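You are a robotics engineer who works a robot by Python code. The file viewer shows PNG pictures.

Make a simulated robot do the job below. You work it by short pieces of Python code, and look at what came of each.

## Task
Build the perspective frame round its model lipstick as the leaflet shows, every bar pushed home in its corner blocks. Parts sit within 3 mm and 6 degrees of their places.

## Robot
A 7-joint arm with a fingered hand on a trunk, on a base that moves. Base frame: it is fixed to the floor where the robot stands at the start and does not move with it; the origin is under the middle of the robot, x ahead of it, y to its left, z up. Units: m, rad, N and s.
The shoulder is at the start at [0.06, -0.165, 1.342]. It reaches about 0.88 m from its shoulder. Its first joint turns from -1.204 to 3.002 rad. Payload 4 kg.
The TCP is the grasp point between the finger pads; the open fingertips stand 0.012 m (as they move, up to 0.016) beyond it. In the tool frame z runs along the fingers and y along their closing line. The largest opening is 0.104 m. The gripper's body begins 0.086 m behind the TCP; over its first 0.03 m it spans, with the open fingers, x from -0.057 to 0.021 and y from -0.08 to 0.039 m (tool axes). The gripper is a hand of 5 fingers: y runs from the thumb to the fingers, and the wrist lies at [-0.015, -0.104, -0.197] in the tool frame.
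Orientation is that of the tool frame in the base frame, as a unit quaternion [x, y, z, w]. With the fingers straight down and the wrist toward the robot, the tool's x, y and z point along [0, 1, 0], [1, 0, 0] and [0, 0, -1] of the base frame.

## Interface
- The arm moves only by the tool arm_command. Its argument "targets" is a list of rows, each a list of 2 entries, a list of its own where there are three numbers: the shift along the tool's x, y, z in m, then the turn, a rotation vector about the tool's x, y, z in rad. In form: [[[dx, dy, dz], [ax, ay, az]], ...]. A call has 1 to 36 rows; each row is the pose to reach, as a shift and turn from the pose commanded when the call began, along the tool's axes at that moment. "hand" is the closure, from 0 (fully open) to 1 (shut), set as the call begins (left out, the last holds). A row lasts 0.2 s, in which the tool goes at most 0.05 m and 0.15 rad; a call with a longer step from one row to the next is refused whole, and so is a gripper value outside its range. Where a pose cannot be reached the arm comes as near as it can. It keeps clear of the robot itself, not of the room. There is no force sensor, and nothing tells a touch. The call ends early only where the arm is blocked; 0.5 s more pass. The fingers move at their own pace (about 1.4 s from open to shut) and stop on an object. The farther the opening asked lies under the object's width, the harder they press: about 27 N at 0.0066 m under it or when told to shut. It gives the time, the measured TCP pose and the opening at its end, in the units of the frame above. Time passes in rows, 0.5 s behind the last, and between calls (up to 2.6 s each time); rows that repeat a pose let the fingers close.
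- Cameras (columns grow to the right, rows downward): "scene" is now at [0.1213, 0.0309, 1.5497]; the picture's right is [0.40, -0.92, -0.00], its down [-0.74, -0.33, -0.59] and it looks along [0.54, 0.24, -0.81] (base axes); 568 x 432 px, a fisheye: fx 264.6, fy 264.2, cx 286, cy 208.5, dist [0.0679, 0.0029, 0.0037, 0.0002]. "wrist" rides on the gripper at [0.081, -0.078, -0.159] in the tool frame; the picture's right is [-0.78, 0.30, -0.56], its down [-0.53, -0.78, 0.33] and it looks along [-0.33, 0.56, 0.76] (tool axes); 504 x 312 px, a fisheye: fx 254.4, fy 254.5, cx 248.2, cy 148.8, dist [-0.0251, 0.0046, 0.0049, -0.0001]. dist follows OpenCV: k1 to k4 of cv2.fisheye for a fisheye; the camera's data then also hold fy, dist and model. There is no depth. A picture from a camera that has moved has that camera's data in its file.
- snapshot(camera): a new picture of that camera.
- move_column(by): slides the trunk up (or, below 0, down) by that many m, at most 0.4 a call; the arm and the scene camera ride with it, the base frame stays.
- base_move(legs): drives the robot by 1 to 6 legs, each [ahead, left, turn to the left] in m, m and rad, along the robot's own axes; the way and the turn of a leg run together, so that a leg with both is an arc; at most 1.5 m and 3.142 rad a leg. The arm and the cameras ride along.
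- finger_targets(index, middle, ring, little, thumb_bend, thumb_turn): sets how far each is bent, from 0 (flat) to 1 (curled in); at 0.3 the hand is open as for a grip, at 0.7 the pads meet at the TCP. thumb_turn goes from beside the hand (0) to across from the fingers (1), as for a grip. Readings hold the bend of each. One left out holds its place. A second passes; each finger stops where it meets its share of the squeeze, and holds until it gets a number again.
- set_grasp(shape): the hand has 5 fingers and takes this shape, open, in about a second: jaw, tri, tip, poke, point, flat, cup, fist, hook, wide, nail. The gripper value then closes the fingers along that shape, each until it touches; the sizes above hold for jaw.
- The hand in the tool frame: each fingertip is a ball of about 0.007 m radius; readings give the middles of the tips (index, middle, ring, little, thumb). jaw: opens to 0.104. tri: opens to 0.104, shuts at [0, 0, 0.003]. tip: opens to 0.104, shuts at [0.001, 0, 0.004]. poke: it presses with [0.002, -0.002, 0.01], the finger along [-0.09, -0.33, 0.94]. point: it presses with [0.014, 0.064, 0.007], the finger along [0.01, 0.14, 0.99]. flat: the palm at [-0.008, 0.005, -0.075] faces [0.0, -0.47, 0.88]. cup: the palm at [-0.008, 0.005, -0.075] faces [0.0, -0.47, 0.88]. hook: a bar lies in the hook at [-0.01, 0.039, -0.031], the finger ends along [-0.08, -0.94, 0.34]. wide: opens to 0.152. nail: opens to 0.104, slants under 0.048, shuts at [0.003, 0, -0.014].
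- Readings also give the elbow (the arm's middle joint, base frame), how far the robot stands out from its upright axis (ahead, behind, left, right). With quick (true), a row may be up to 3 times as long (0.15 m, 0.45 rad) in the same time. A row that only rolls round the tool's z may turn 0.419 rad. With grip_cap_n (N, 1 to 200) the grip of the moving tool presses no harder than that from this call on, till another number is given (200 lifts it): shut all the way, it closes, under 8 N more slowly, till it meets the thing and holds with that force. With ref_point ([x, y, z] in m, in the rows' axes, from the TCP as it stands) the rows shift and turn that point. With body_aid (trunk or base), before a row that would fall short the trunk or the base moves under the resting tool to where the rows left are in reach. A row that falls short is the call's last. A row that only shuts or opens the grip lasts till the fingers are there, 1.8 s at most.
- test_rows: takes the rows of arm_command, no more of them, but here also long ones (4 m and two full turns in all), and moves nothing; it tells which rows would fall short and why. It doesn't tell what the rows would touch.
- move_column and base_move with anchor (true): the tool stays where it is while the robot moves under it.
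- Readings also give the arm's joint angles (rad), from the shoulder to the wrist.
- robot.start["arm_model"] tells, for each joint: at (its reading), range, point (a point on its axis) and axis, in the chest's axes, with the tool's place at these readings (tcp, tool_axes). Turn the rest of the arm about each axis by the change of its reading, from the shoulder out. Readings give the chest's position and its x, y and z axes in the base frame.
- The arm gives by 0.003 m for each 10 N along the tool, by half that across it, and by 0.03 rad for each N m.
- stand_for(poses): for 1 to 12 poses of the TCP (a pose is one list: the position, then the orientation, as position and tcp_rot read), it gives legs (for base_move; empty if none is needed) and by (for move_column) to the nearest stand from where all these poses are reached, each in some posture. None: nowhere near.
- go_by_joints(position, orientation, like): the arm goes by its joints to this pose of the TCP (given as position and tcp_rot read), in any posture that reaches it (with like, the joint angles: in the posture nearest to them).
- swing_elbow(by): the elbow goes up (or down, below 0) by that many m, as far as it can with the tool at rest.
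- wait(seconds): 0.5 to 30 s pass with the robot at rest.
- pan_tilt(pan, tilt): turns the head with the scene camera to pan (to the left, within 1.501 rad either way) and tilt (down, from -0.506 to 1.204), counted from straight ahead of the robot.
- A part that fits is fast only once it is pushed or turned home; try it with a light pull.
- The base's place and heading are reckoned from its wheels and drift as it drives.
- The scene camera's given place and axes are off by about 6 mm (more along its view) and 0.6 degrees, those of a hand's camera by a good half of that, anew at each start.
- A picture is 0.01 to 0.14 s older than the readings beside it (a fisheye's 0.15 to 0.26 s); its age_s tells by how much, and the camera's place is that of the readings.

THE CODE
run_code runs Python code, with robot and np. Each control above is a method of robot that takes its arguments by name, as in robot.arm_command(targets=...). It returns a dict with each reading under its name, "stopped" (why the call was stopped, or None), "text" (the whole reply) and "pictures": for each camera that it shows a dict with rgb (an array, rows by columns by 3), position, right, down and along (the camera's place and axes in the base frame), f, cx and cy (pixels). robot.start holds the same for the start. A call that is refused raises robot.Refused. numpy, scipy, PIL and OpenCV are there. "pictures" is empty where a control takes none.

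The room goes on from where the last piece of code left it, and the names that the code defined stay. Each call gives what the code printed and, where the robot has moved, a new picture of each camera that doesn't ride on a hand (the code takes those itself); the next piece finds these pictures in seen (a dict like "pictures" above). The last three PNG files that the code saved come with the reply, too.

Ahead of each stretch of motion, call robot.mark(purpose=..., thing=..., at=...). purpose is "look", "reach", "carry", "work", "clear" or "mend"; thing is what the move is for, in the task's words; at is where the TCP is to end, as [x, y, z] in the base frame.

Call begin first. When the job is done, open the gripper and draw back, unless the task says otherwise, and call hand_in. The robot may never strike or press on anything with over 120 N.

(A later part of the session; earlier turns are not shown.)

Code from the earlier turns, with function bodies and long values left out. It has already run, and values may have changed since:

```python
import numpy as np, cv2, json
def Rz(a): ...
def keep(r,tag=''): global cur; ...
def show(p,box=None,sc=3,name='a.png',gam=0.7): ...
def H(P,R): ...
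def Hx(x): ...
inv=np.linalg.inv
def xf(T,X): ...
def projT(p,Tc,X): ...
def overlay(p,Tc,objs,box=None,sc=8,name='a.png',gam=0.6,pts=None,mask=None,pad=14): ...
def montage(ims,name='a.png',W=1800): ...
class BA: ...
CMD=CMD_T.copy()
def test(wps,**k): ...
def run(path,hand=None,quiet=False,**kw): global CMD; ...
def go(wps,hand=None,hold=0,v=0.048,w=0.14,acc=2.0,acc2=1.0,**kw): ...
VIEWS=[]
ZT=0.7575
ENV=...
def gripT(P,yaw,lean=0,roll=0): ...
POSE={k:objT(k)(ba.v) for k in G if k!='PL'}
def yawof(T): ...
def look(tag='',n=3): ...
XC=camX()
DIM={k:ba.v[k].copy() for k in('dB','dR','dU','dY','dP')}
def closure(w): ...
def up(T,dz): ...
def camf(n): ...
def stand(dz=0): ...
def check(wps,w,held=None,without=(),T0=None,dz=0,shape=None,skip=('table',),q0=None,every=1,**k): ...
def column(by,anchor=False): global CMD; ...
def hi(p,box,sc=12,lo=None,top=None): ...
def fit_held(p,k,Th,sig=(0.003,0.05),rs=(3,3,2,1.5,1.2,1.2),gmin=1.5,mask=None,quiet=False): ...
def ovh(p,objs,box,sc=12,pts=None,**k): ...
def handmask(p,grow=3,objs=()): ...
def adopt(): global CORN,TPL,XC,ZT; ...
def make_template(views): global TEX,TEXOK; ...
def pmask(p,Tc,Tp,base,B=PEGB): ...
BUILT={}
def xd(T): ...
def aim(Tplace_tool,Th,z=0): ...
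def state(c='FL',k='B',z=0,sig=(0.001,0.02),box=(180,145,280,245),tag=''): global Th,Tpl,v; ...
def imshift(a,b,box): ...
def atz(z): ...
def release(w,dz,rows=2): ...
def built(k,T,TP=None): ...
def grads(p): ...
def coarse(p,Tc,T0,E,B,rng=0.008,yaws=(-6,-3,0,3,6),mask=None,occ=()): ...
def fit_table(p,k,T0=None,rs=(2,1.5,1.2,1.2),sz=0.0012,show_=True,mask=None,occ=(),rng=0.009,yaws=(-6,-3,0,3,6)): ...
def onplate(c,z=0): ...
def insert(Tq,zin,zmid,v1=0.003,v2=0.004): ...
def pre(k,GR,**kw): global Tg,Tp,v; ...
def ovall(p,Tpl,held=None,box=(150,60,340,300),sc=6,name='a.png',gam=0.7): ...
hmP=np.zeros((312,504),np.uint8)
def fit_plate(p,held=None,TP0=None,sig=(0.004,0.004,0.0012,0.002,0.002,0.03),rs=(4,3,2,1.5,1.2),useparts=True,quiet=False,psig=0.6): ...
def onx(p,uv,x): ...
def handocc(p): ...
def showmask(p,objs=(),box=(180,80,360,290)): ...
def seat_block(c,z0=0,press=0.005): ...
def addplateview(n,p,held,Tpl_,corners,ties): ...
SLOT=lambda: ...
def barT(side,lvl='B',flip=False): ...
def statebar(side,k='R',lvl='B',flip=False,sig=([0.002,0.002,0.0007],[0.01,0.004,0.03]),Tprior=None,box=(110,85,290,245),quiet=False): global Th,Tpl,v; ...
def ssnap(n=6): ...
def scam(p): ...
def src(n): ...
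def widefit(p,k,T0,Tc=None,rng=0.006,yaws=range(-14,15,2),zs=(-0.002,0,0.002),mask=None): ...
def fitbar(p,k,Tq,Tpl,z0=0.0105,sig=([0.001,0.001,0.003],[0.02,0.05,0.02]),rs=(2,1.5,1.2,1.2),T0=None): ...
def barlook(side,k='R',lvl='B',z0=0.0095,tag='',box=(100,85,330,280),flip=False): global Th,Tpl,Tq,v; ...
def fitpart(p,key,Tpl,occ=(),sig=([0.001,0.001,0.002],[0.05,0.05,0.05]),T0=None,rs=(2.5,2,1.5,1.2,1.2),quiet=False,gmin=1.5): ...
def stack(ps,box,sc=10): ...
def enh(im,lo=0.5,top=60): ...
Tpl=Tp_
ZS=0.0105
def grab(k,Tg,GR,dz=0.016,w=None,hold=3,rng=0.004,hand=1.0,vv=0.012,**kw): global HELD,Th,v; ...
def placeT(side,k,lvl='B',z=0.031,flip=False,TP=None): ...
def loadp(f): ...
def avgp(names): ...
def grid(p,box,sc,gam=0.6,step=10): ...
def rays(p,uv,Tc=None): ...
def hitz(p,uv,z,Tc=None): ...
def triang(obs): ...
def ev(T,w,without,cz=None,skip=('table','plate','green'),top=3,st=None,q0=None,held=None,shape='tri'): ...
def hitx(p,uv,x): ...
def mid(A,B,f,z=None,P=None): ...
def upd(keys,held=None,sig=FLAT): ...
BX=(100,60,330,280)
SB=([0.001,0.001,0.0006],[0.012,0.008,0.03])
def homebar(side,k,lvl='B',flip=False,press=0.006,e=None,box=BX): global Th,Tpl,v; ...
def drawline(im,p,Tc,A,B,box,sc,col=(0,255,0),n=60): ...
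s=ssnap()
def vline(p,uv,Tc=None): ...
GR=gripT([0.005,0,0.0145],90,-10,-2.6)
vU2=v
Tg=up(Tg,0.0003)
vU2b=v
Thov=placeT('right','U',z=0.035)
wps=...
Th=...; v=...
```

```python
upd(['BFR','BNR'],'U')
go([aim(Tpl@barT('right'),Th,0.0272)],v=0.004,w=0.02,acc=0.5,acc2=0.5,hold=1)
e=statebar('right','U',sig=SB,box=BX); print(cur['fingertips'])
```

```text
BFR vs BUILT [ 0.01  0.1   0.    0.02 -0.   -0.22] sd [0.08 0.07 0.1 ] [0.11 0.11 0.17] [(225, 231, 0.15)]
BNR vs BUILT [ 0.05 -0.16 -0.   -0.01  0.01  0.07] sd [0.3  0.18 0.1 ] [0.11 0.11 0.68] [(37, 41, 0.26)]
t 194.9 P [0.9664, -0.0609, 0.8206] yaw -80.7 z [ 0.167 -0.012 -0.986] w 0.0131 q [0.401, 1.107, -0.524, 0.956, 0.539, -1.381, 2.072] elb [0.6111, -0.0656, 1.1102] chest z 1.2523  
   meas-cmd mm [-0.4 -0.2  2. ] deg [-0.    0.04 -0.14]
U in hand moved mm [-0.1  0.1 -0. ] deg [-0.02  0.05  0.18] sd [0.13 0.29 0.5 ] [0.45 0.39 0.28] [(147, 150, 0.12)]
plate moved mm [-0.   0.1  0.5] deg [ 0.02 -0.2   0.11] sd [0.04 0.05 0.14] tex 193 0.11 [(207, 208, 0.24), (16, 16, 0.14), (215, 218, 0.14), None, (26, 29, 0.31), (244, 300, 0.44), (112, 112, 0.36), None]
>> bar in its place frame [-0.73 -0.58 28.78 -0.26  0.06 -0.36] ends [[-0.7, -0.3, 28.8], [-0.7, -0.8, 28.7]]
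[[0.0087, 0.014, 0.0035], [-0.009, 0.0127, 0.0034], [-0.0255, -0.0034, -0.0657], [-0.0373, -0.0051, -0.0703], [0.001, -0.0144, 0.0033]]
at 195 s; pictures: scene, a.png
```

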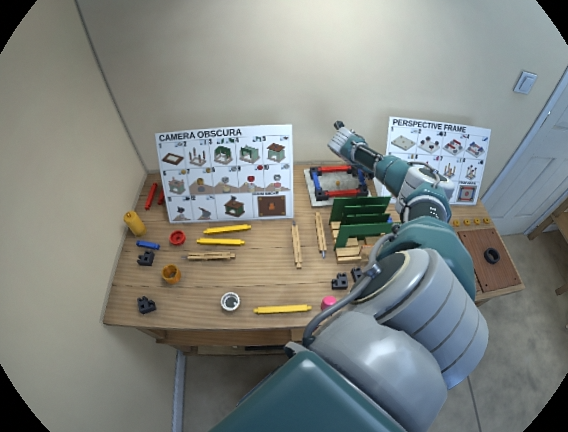

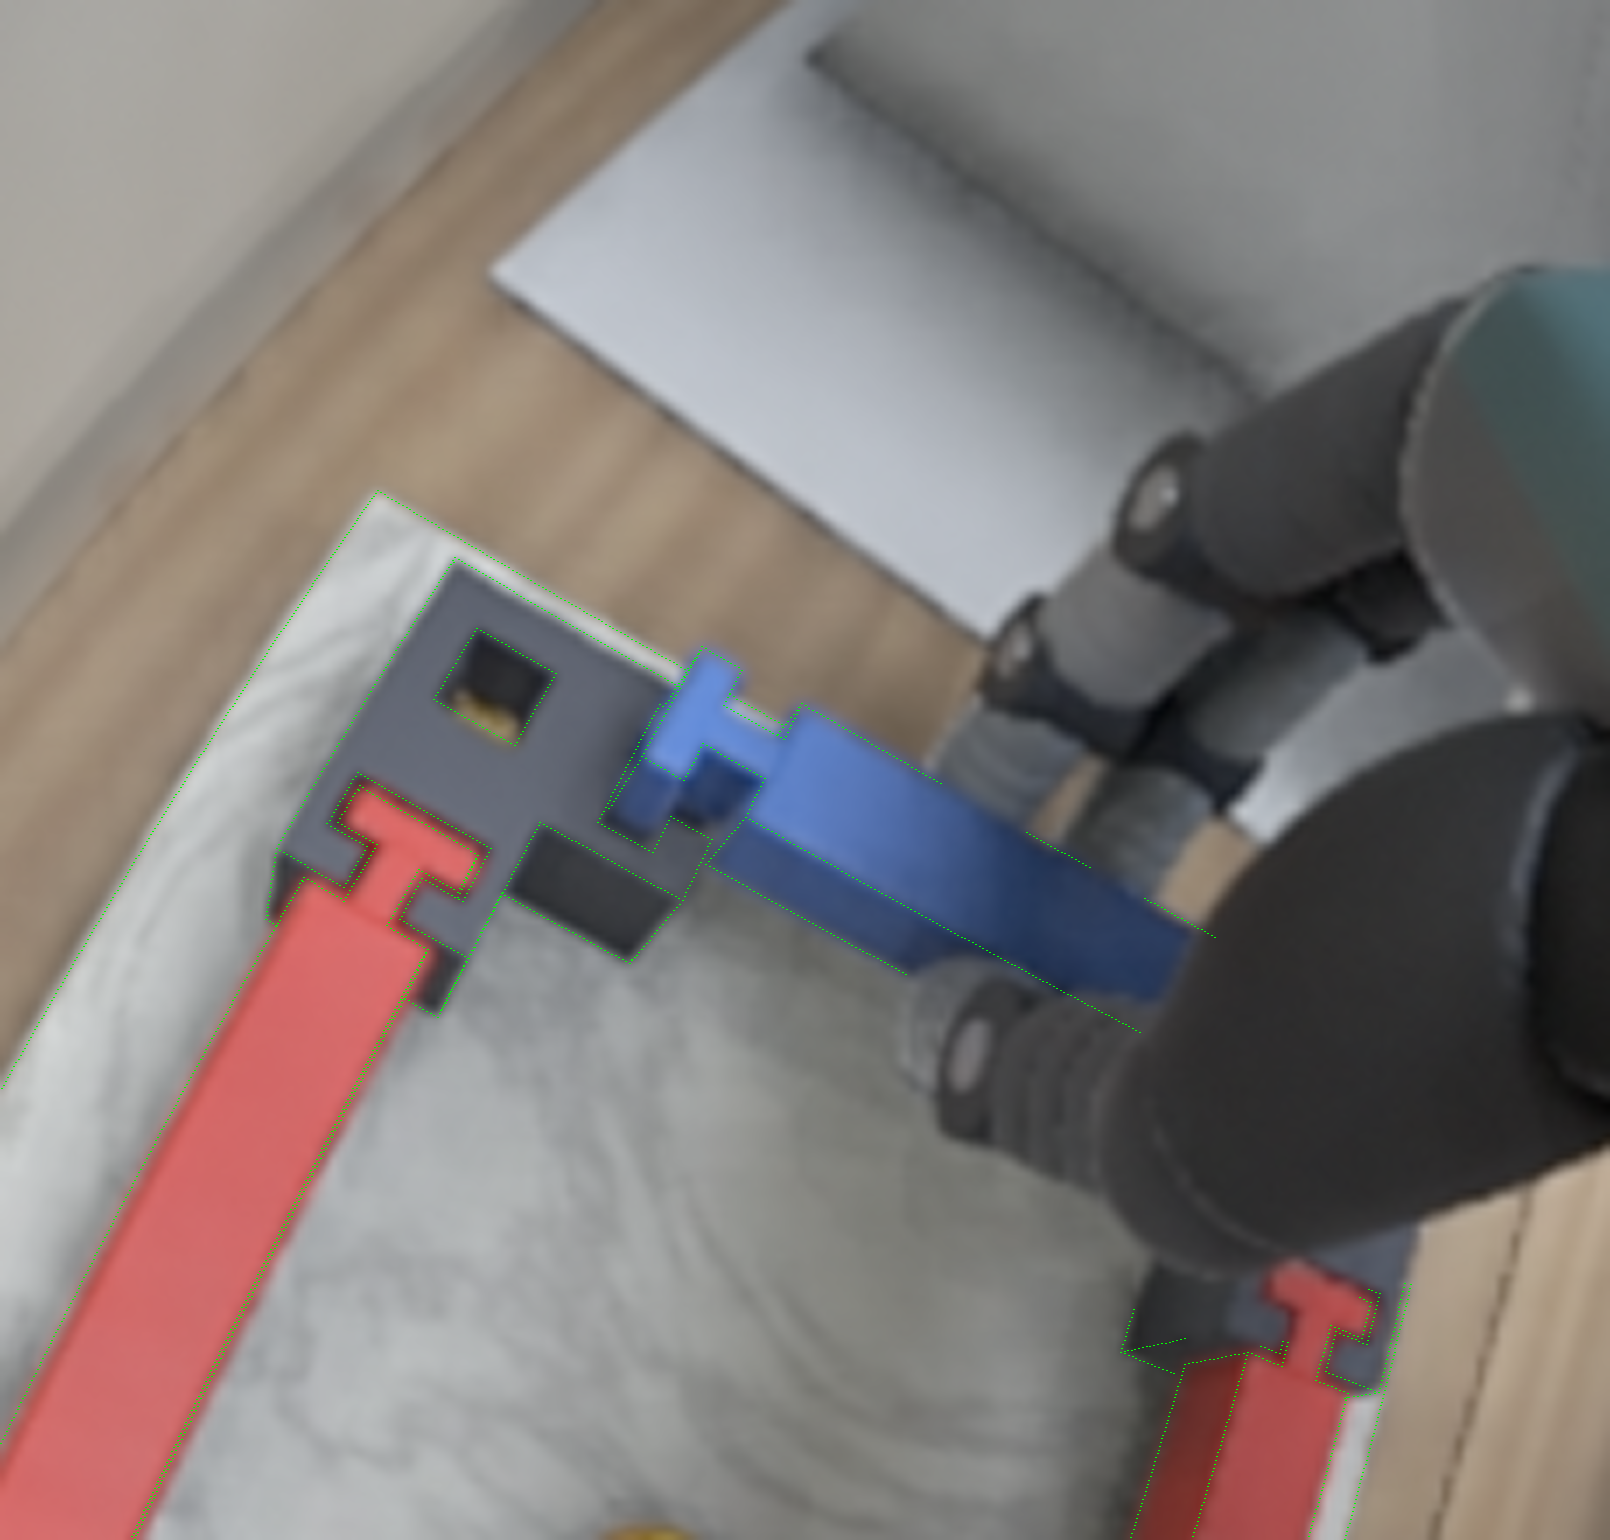

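```python
def enter(side,k,lvl='B',flip=False,e=None,g=0.8,z2=0.0215,box=BX):
    Tq=Tpl@barT(side,lvl,flip); Ta=Tq@H([(1-g)*e[0]/1000,(1-g)*e[1]/1000,0],Rz((1-g)*e[5]))
    insert(Ta,min(0.0265,e[2]/1000-0.0007),z2,v1=0.002,v2=0.0025)
    return statebar(side,k,lvl,flip,sig=SB,box=box)
robot.mark(purpose='work',thing='push the right blue bar home',at=aim(Tpl@barT('right'),Th,ZS)[:3,3].tolist())
e=enter('right','U',e=e); print(cur['fingertips'])
```

```text
t 196.6 P [0.9643, -0.0613, 0.8111] yaw -80.3 z [ 0.166 -0.018 -0.986] w 0.0122 q [0.401, 1.094, -0.531, 0.942, 0.524, -1.367, 2.072] elb [0.6115, -0.0601, 1.1059] chest z 1.2523  
   meas-cmd mm [-2.  -0.1 -0.2] deg [-0.12  0.1   0.  ]
U in hand moved mm [ 0.2 -0.3 -0. ] deg [ 0.91 -0.04  0.46] sd [0.13 0.32 0.52] [0.51 0.4  0.3 ] [(132, 137, 0.23)]
plate moved mm [-0.7  0.5 -0.5] deg [ 0.02 -0.21  0.03] sd [0.04 0.04 0.13] tex 200 0.12 [(219, 220, 0.2), (18, 18, 0.15), (214, 217, 0.25), None, (31, 31, 0.39), (276, 313, 0.45), (118, 118, 0.49), None]
>> bar in its place frame [ 0.3  -0.34 21.44  1.13 -0.1   0.61] ends [[0.3, -0.8, 21.4], [0.3, 0.1, 21.5]]
[[0.0089, 0.0138, 0.0029], [-0.0093, 0.0124, 0.0038], [-0.0245, -0.0047, -0.0628], [-0.0378, -0.006, -0.0695], [-0.0002, -0.0125, 0.0034]]
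at 197 s; pictures: scene, a.png
```

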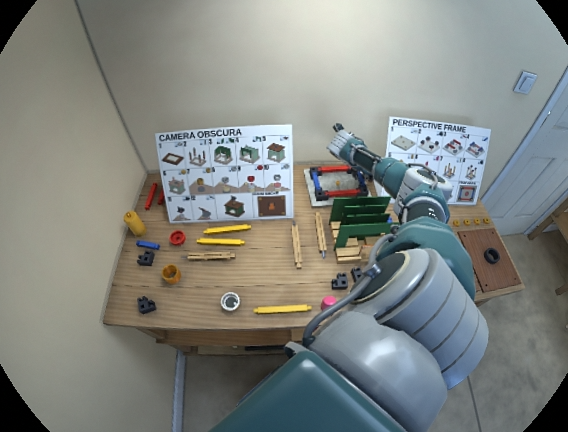

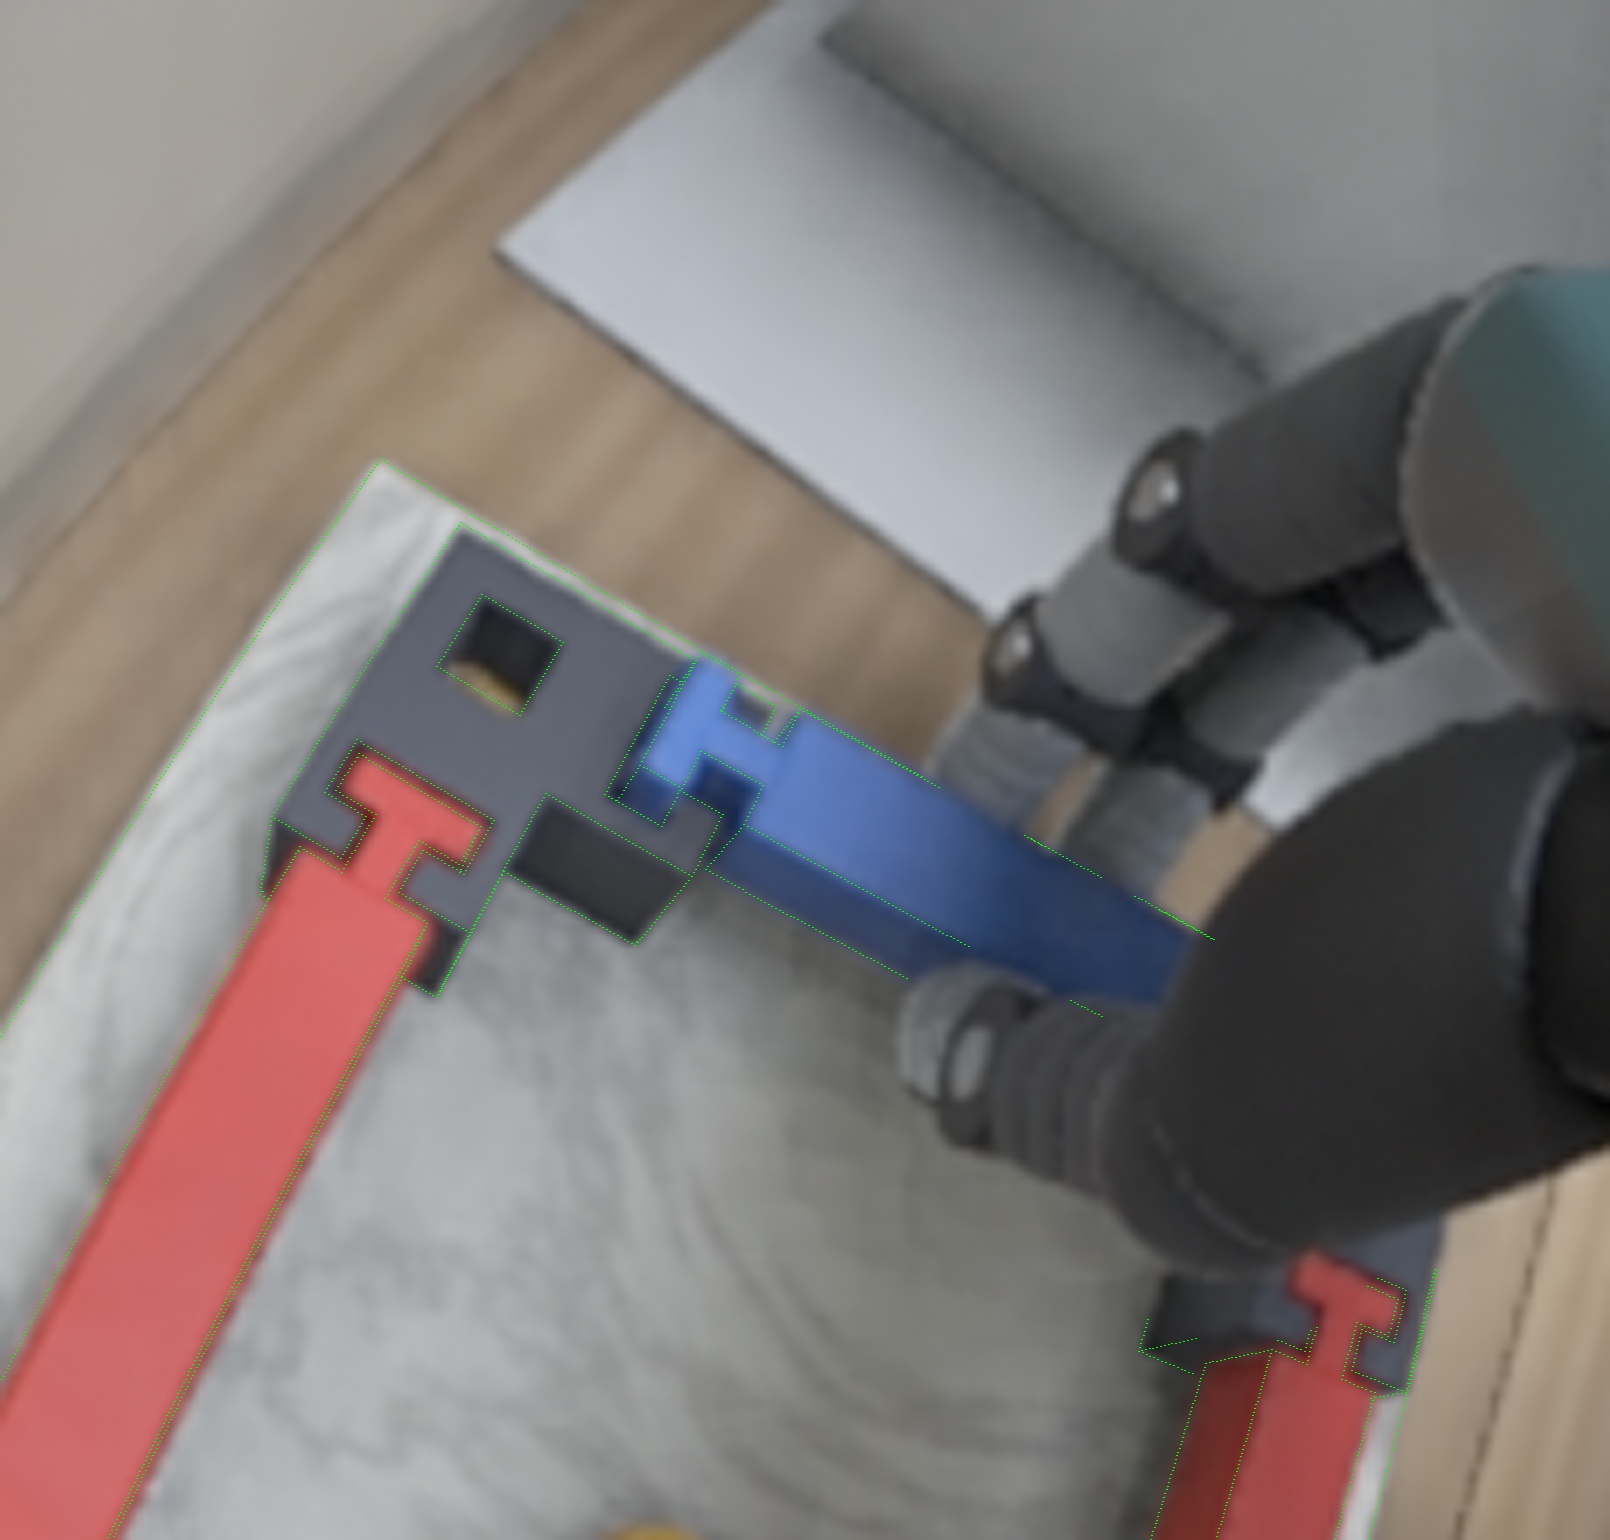

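```python
homebar('right','U',e=e,press=0.005)
upd(['BFR'],'U'); built('UBright',barT('right')@H([0,0,ZS],np.eye(3))); HELD=None
show(vU2,(235,10,330,100),12,'b.png',0.7); show(vU2b,(245,0,335,85),12,'c.png',0.7)
```

```text
t 198.3 P [0.9651, -0.0604, 0.7975] yaw -80.8 z [ 0.164 -0.005 -0.986] w 0.0105 q [0.414, 1.063, -0.529, 0.885, 0.518, -1.33, 2.063] elb [0.6135, -0.055, 1.0994] chest z 1.2519  
   meas-cmd mm [-1.5  1.2  2.1] deg [-0.41  0.12  0.11]
plate moved mm [-0.9  0.6  0.2] deg [-0.03 -0.22  0.06] sd [0.04 0.04 0.13] tex 172 0.12 [(238, 238, 0.25), (12, 12, 0.22), (225, 232, 0.3), None, (29, 33, 0.44), (282, 330, 0.43), (132, 132, 0.46), None]
>> bar in its place frame [ 0.68 -0.4  10.2  -0.21 -1.29 -0.43] ends [[0.7, -0.1, 9.3], [0.7, -0.7, 11.1]] sd [0.17 0.5  0.94] [0.56 0.67 0.38] [(155, 158, 0.14)]
tool in place frame [   3.77   -1.63   20.87    3.03 -170.86   -2.3 ]
BFR vs BUILT [ 0.21  0.11 -0.02  0.01 -0.02 -0.3 ] sd [0.08 0.06 0.09] [0.1  0.1  0.14] [(282, 288, 0.23)]
at 198 s; pictures: scene, a.png, b.png, c.png
```

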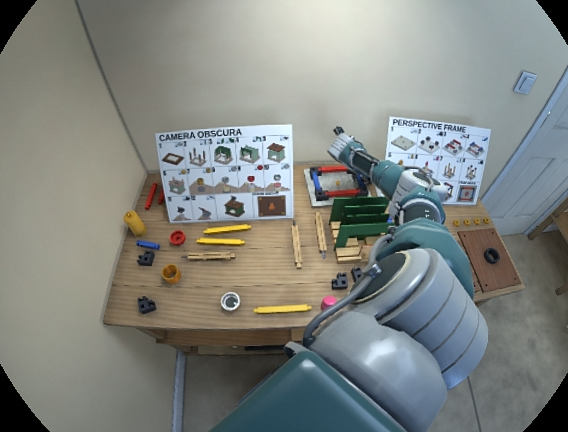

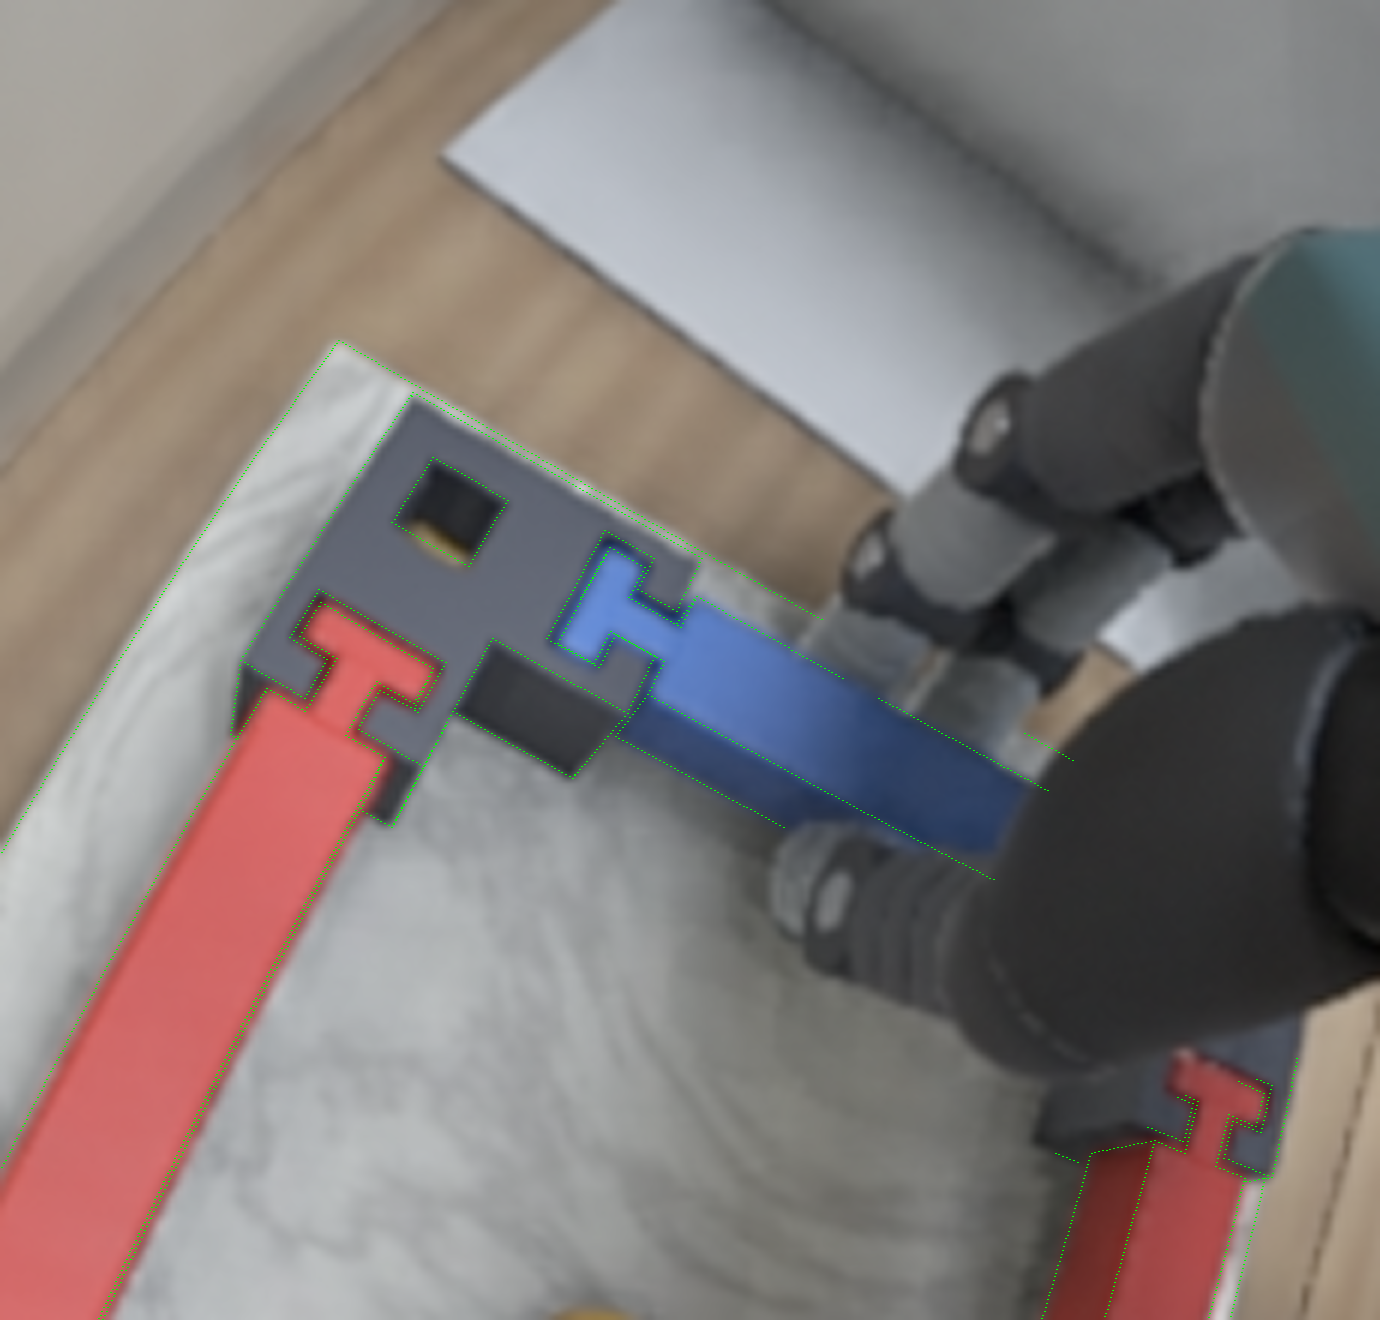

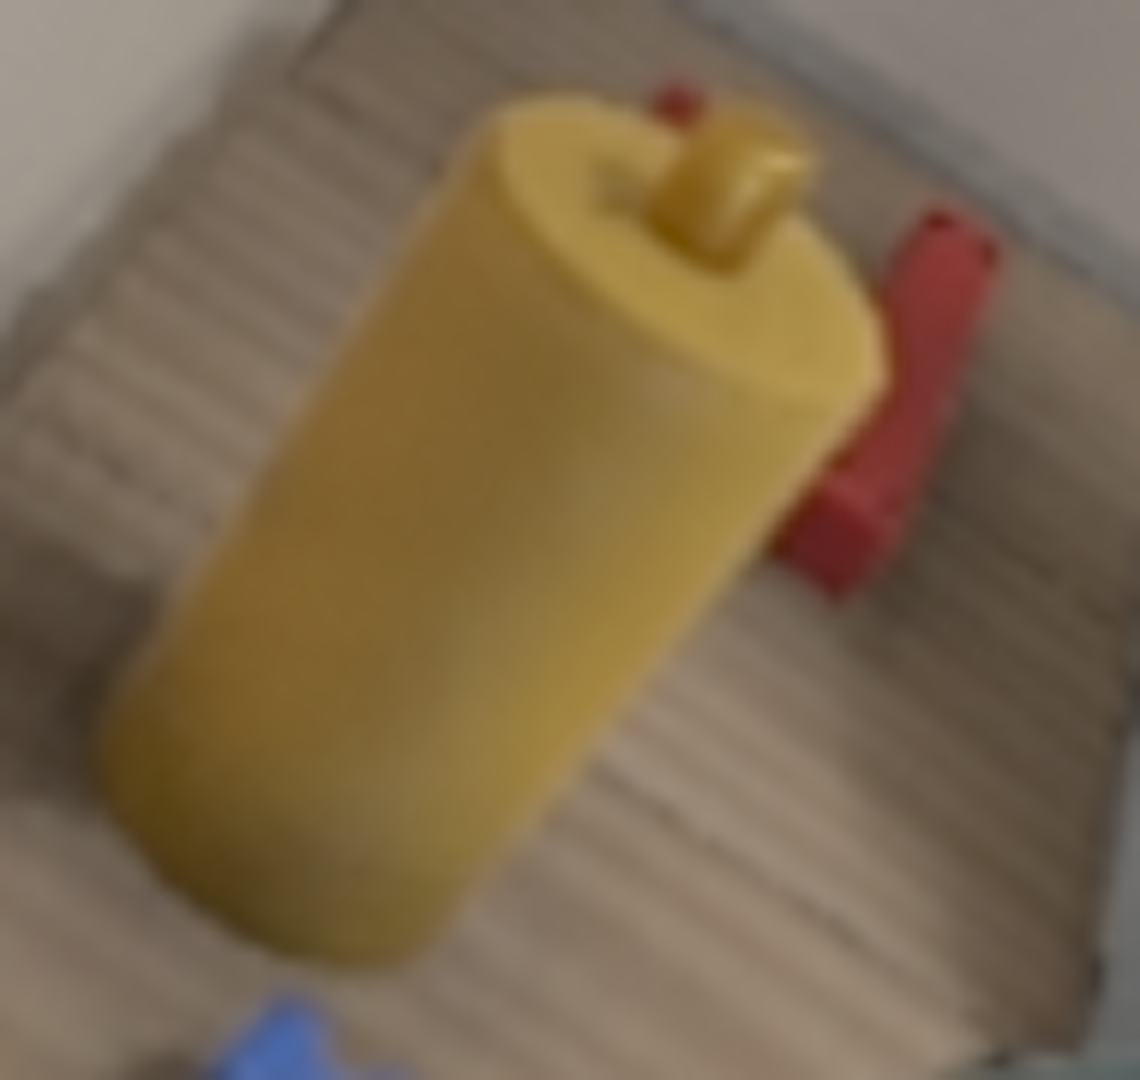

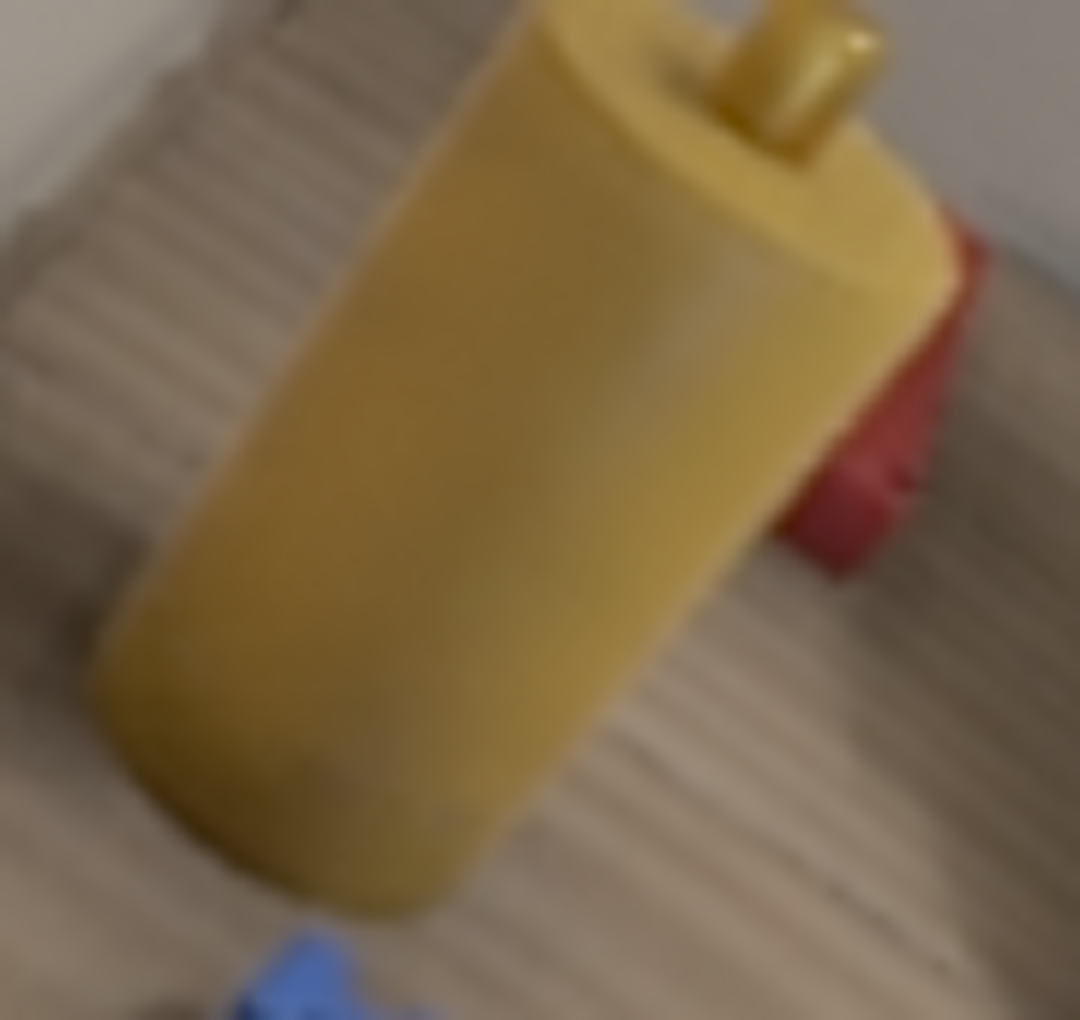

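```python
def arc(R,z,a0,a1,n,slope=None):
    a=np.linspace(a0,a1,n+1); r=R/np.cos((a1-a0)/n/2)**0.8; P=np.c_[r*np.cos(a),r*np.sin(a),np.full(n+1,z)]
    if slope is not None: P[:,2]+=P[:,0]*slope
    return [[P[i],P[i+1]] for i in range(n)]
def cylE(R,z0,z1,C,nb=12,nt=24,slope=None,top=True):
    az=np.arctan2(C[1],C[0]); h=np.arccos(min(0.999,R/np.hypot(C[0],C[1]))); E=arc(R,z0,az-h*0.97,az+h*0.97,nb)
    for s in(-1,1):
        x,y=R*np.cos(az+s*h),R*np.sin(az+s*h); E.append([[x,y,z0],[x,y,z1+(0 if slope is None else x*slope)]])
    if top: E+=arc(R,z1,az-np.pi,az+np.pi,nt,slope)
    return E
def roundB(R,z0,z1):
    return [[-R*np.cos(a),R*np.cos(a),-R*np.sin(a),R*np.sin(a),z0,z1] for a in np.radians([15,30,45,60,75])]
def m_case(d,C):
    R,Hc,r,h=np.array(d)/1000
    return np.array(cylE(R,0,Hc,C)+cylE(r,Hc,Hc+h,C,nb=3,nt=7)),np.array(roundB(r,Hc,Hc+h))
def solidB(k):
    if k=='C': R,Hc,r,h=DIM['dC']/1000; return np.array(roundB(R*1.03,0,Hc)+roundB(r*1.03,Hc,Hc+h))
    R,Hc,sl=DIM['dL'][:3]; return np.array(roundB(R*1.03/1000,0,(Hc+0.5*sl*R)/1000))
DIM['dC']=np.array([20.,85,4.8,12])
def camin(Tc,To): return xf(inv(To),Tc[:3,3][None])[0]
b=BA(); b.add('d',DIM['dC'],[2,8,1,2]); b.add('o',[0.742,0.695,ZT+0.0005],[0.01,0.01,0.0007])
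obs=[vU2,vU2b]
P=np.mean([hitz(vU2,[(294.5,25.5)],0.850,vU2['T']@XC)[0]],0); print(P,triang([(rays(p,uv,p['T']@XC)[0],rays(p,uv,p['T']@XC)[1][0]) for p,uv in((vU2,(292.5,29)),(vU2b,(308.8,9.5)))]+[(rays(s,(128.4,214.5))[0],rays(s,(128.4,214.5))[1][0])]))
im=overlay(vU2,vU2['T']@XC,[(H(b.v['o'],np.eye(3)),*m_case(DIM['dC'],camin(vU2['T']@XC,H(b.v['o'],np.eye(3)))))],box=(235,10,330,100),sc=10)
```

```text
[0.75368425 0.69972564 0.85      ] [0.74573041 0.69965668 0.84888657]
at 198 s; pictures: a.png
```

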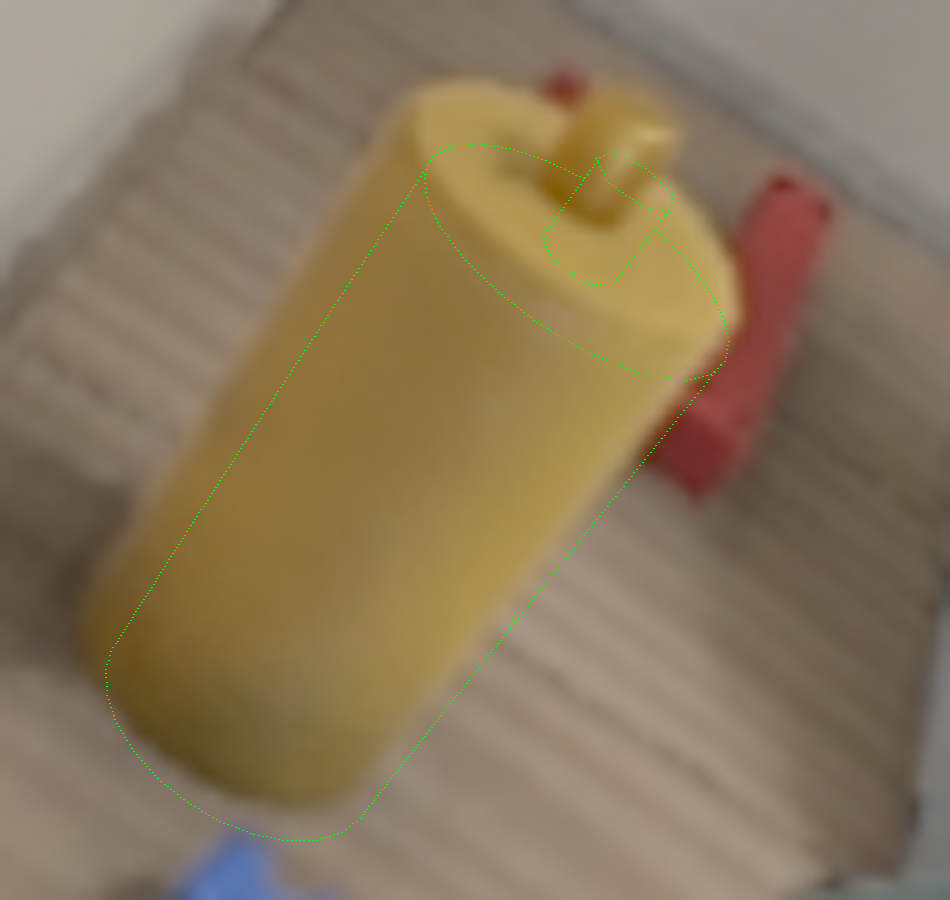

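```python
b=BA(); b.add('d',[21,88,4.8,13],[2,8,1,2]); b.add('o',[0.747,0.6995,ZT+0.0008],[0.01,0.01,0.0005])
for i,p in enumerate(obs):
    b.add('c%d'%i,np.zeros(6),[0.0007]*3+[0.001]*3)
    camf=lambda v,p=p,i=i:p['T']@Hx(v['c%d'%i])@XC
    b.edge(p,['d','o','c%d'%i],camf,lambda v:H(v['o'],np.eye(3)),lambda v,p=p:m_case(v['d'],camin(p['T']@XC,H([0.747,0.6995,ZT],np.eye(3)))),mask=hmP,gmin=1.5)
b.solve((3,3,2,2,1.5,1.2,1.2)); print(b.v['d'].round(2),b.sd('d').round(2),b.v['o'].round(4),b.stats())
ims=[overlay(p,e['camf'](b.v),[(H(b.v['o'],np.eye(3)),*e['modf'](b.v))],box=bx,sc=9,name=None) for p,e,bx in zip(obs,b.edges,((235,10,330,100),(245,0,335,85)))]
montage(ims,'a.png')
# the leaflet's steps 5 and 6, once more
best=[]
for p in VIEWS:
    if 'T' in p:
        Tc=p['T']@XC; X=np.array([[0.96,-0.25,0.89]]); u=projT(p,Tc,X)[0]; Q=xf(inv(Tc),X)[0]
        if 10<u[0]<495 and 5<u[1]<300 and Q[2]>0 and hmP[int(u[1]),int(u[0])]==0: best.append((round(float(np.linalg.norm(Q)),2),p['k'],p['tag'],u.round().tolist()))
print(sorted(best)[:10]); print([p.get('tag') for p in VIEWS[:3]])
```

```text
[22.05 88.05  5.69 14.12] [0.14 0.34 0.12 0.26] [0.7466 0.6992 0.7586] [(141, 147, 0.25), (133, 138, 0.24)]
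[(0.3, 67, 'right hover', [342.0, 41.0]), (0.3, 68, 'bar right', [342.0, 41.0]), (0.3, 69, 'bar right', [348.0, 39.0]), (0.3, 70, 'bar right', [351.0, 35.0]), (0.3, 71, 'bar right', [360.0, 25.0]), (0.68, 50, 'grip R2', [454.0, 123.0]), (0.69, 49, 'pre R', [445.0, 127.0]), (0.92, 17, 'pre B3', [430.0, 120.0]), (0.93, 18, 'grip B3', [437.0, 117.0]), (0.97, 35, 'pre R1', [464.0, 144.0])]
['leaflet', 'near blocks', 'pre B8']
at 198 s; pictures: a.png
```

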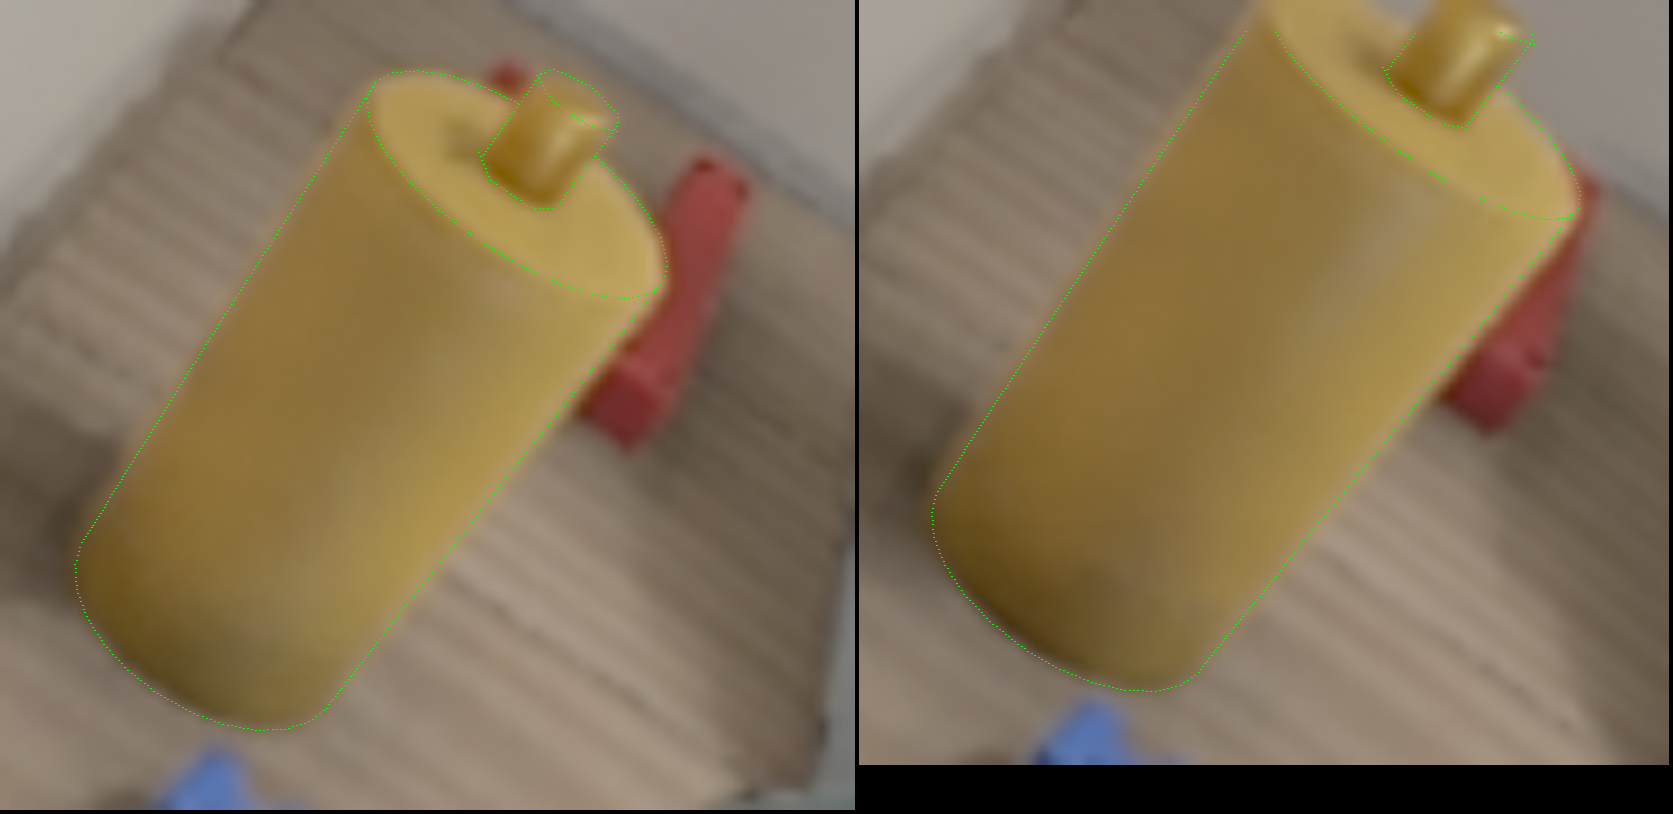

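```python
DIM['dC']=b.v['d'].copy(); CASE=H(b.v['o'],np.eye(3)); ENV['case']=(H(b.v['o']+[0,0,0.044],np.eye(3)),np.array([0.022,0.044]))
p=VIEWS[0]; show(p,name='a.png',sc=3.5,gam=1.0)
print(p.keys())
```

```text
dict_keys(['position', 'right', 'down', 'along', 'f', 'cx', 'cy', 'fy', 'dist', 'model', 'age_s', 'rgb', 'id', 'avg', 'P', 'R', 'rd', 'cmd', 'tag', 'k', 'gray', 'spl', 'usehand'])
at 198 s; pictures: a.png
```

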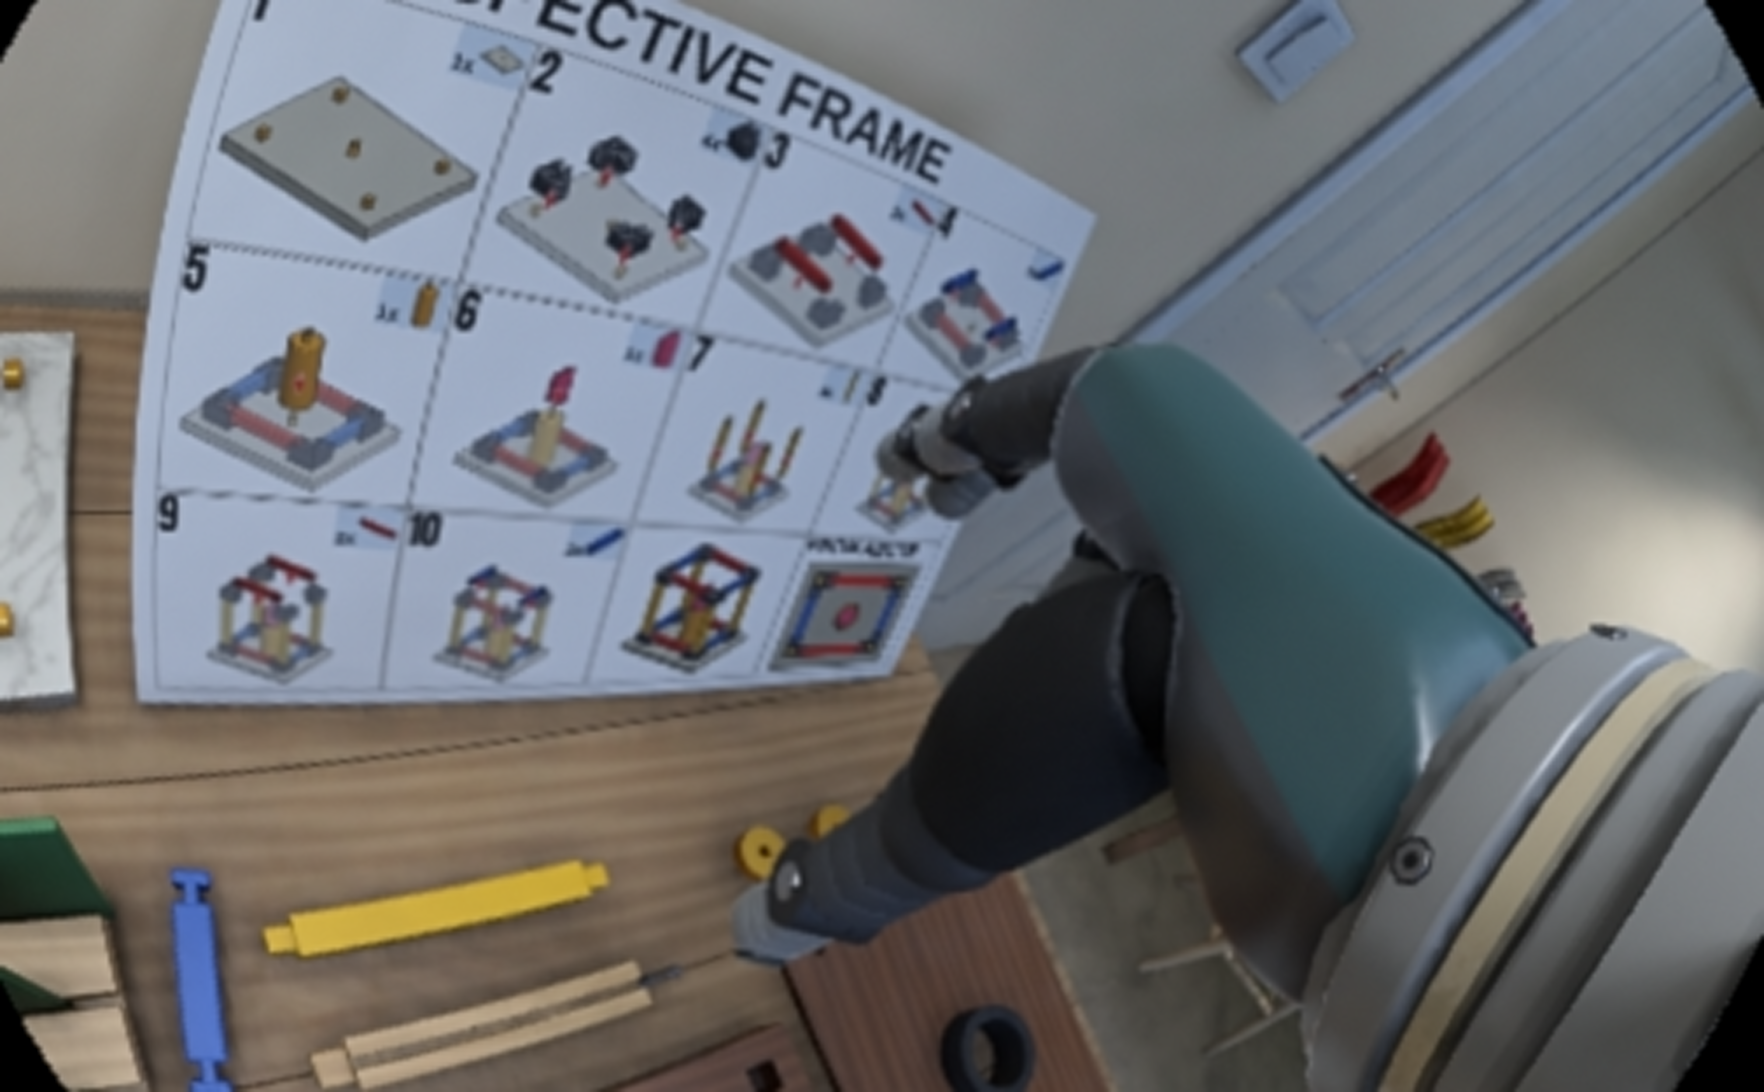

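```python
for yaw in (25,35,45,55):
    for lean,roll in ((0,-2.6),(-10,-2.6),(-10,-8)):
        T=CASE@gripT([0,0,0.079],yaw,lean,roll); print(yaw,lean,roll,ev(T,0.062,['case'],top=3))
# centre peg in the plate frame
b=BA(); b.add('d',[5.5,14],[1,2]); b.add('o',[0,0],[0.003,0.003]); ps=[]
for p in [VIEWS[i] for i in (40,41,44,46,60,61)]:
    Tp_=fit_plate(p,None,useparts=False,quiet=True)
    if p['k']<50: Tp_=fit_plate(p,('R',Tp_@BUILT['RBfar']),useparts=False,quiet=True)
    C=camin(XC,Tp_); ps.append((p,Tp_))
    b.edge(p,['d','o'],lambda v:XC,lambda v,Tp_=Tp_:Tp_@H([*v['o'],0],np.eye(3)),lambda v,C=C:(np.array(cylE(v['d'][0]/1000,0,v['d'][1]/1000,C,nb=3,nt=7)),np.zeros((0,6))),mask=hmP,gmin=3)
b.solve((2,1.5,1.2,1.2)); print(b.v['d'].round(2),(b.v['o']*1000).round(2),b.stats())
montage([overlay(p,XC,[(e['objf'](b.v),*e['modf'](b.v))],sc=12,name=None,pad=8) for (p,_),e in zip(ps,b.edges)],'a.png')
```

```text
25 0 -2.6 ('yaw 25 err 1 marg 0.09', [1.2, -0.3, -0.0, 0.1, -0.6, -0.8, 0.9], [(-8, 'left', 'camera'), (52, 'U1a', 'tip'), (74, 'B1a', 'tip')])
25 -10 -2.6 ('yaw 24 err 0 marg 0.31', [1.0, -0.1, -0.5, 0.5, -0.0, -0.9, 0.9], [(20, 'left', 'camera'), (52, 'U1a', 'tip'), (73, 'CO', 'curled')])
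25 -10 -8 ('yaw 23 err 0 marg 0.33', [0.9, -0.1, -0.6, 0.6, -0.2, -0.9, 1.0], [(23, 'left', 'camera'), (49, 'U1a', 'tip'), (71, 'B1a', 'tip')])
35 0 -2.6 ('yaw 35 err 0 marg 0.26', [1.1, -0.1, -0.5, 0.4, -0.0, -0.8, 0.7], [(12, 'left', 'camera'), (53, 'U1a', 'tip'), (74, 'B1a', 'tip')])
35 -10 -2.6 ('yaw 34 err 0 marg 0.35', [1.0, -0.0, -0.5, 0.6, 0.2, -0.8, 0.7], [(25, 'left', 'finger'), (53, 'U1a', 'tip'), (74, 'B1a', 'tip')])
35 -10 -8 ('yaw 33 err 0 marg 0.38', [0.9, -0.0, -0.6, 0.7, 0.0, -0.8, 0.8], [(27, 'left', 'finger'), (50, 'U1a', 'tip'), (71, 'B1a', 'tip')])
45 0 -2.6 ('yaw 45 err 0 marg 0.32', [1.0, -0.1, -0.6, 0.5, 0.2, -0.8, 0.5], [(13, 'left', 'finger'), (55, 'U1a', 'tip'), (75, 'B1a', 'tip')])
45 -10 -2.6 ('yaw 44 err 0 marg 0.38', [1.0, -0.0, -0.5, 0.5, 0.4, -0.7, 0.4], [(18, 'left', 'finger'), (54, 'U1a', 'tip'), (75, 'B1a', 'tip')])
45 -10 -8 ('yaw 43 err 0 marg 0.42', [0.9, 0.0, -0.6, 0.7, 0.3, -0.7, 0.5], [(20, 'left', 'finger'), (51, 'U1a', 'tip'), (72, 'B1a', 'tip')])
55 0 -2.6 ('yaw 55 err 0 marg 0.35', [1.0, -0.1, -0.6, 0.5, 0.4, -0.7, 0.2], [(8, 'left', 'finger'), (57, 'U1a', 'tip'), (77, 'B1a', 'tip')])
55 -10 -2.6 ('yaw 54 err 0 marg 0.37', [1.0, -0.0, -0.5, 0.4, 0.6, -0.7, 0.0], [(11, 'left', 'finger'), (56, 'U1a', 'tip'), (77, 'B1a', 'tip')])
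55 -10 -8 ('yaw 53 err 0 marg 0.44', [0.9, 0.0, -0.6, 0.6, 0.5, -0.7, 0.1], [(14, 'left', 'finger'), (53, 'U1a', 'tip'), (74, 'B1a', 'tip')])
[ 5.83 12.91] [ 0.23 -0.13] [(36, 41, 0.18), (34, 44, 0.21), (39, 49, 0.19), (38, 48, 0.16), (34, 39, 0.21), (34, 39, 0.22)]
at 198 s; pictures: a.png
```

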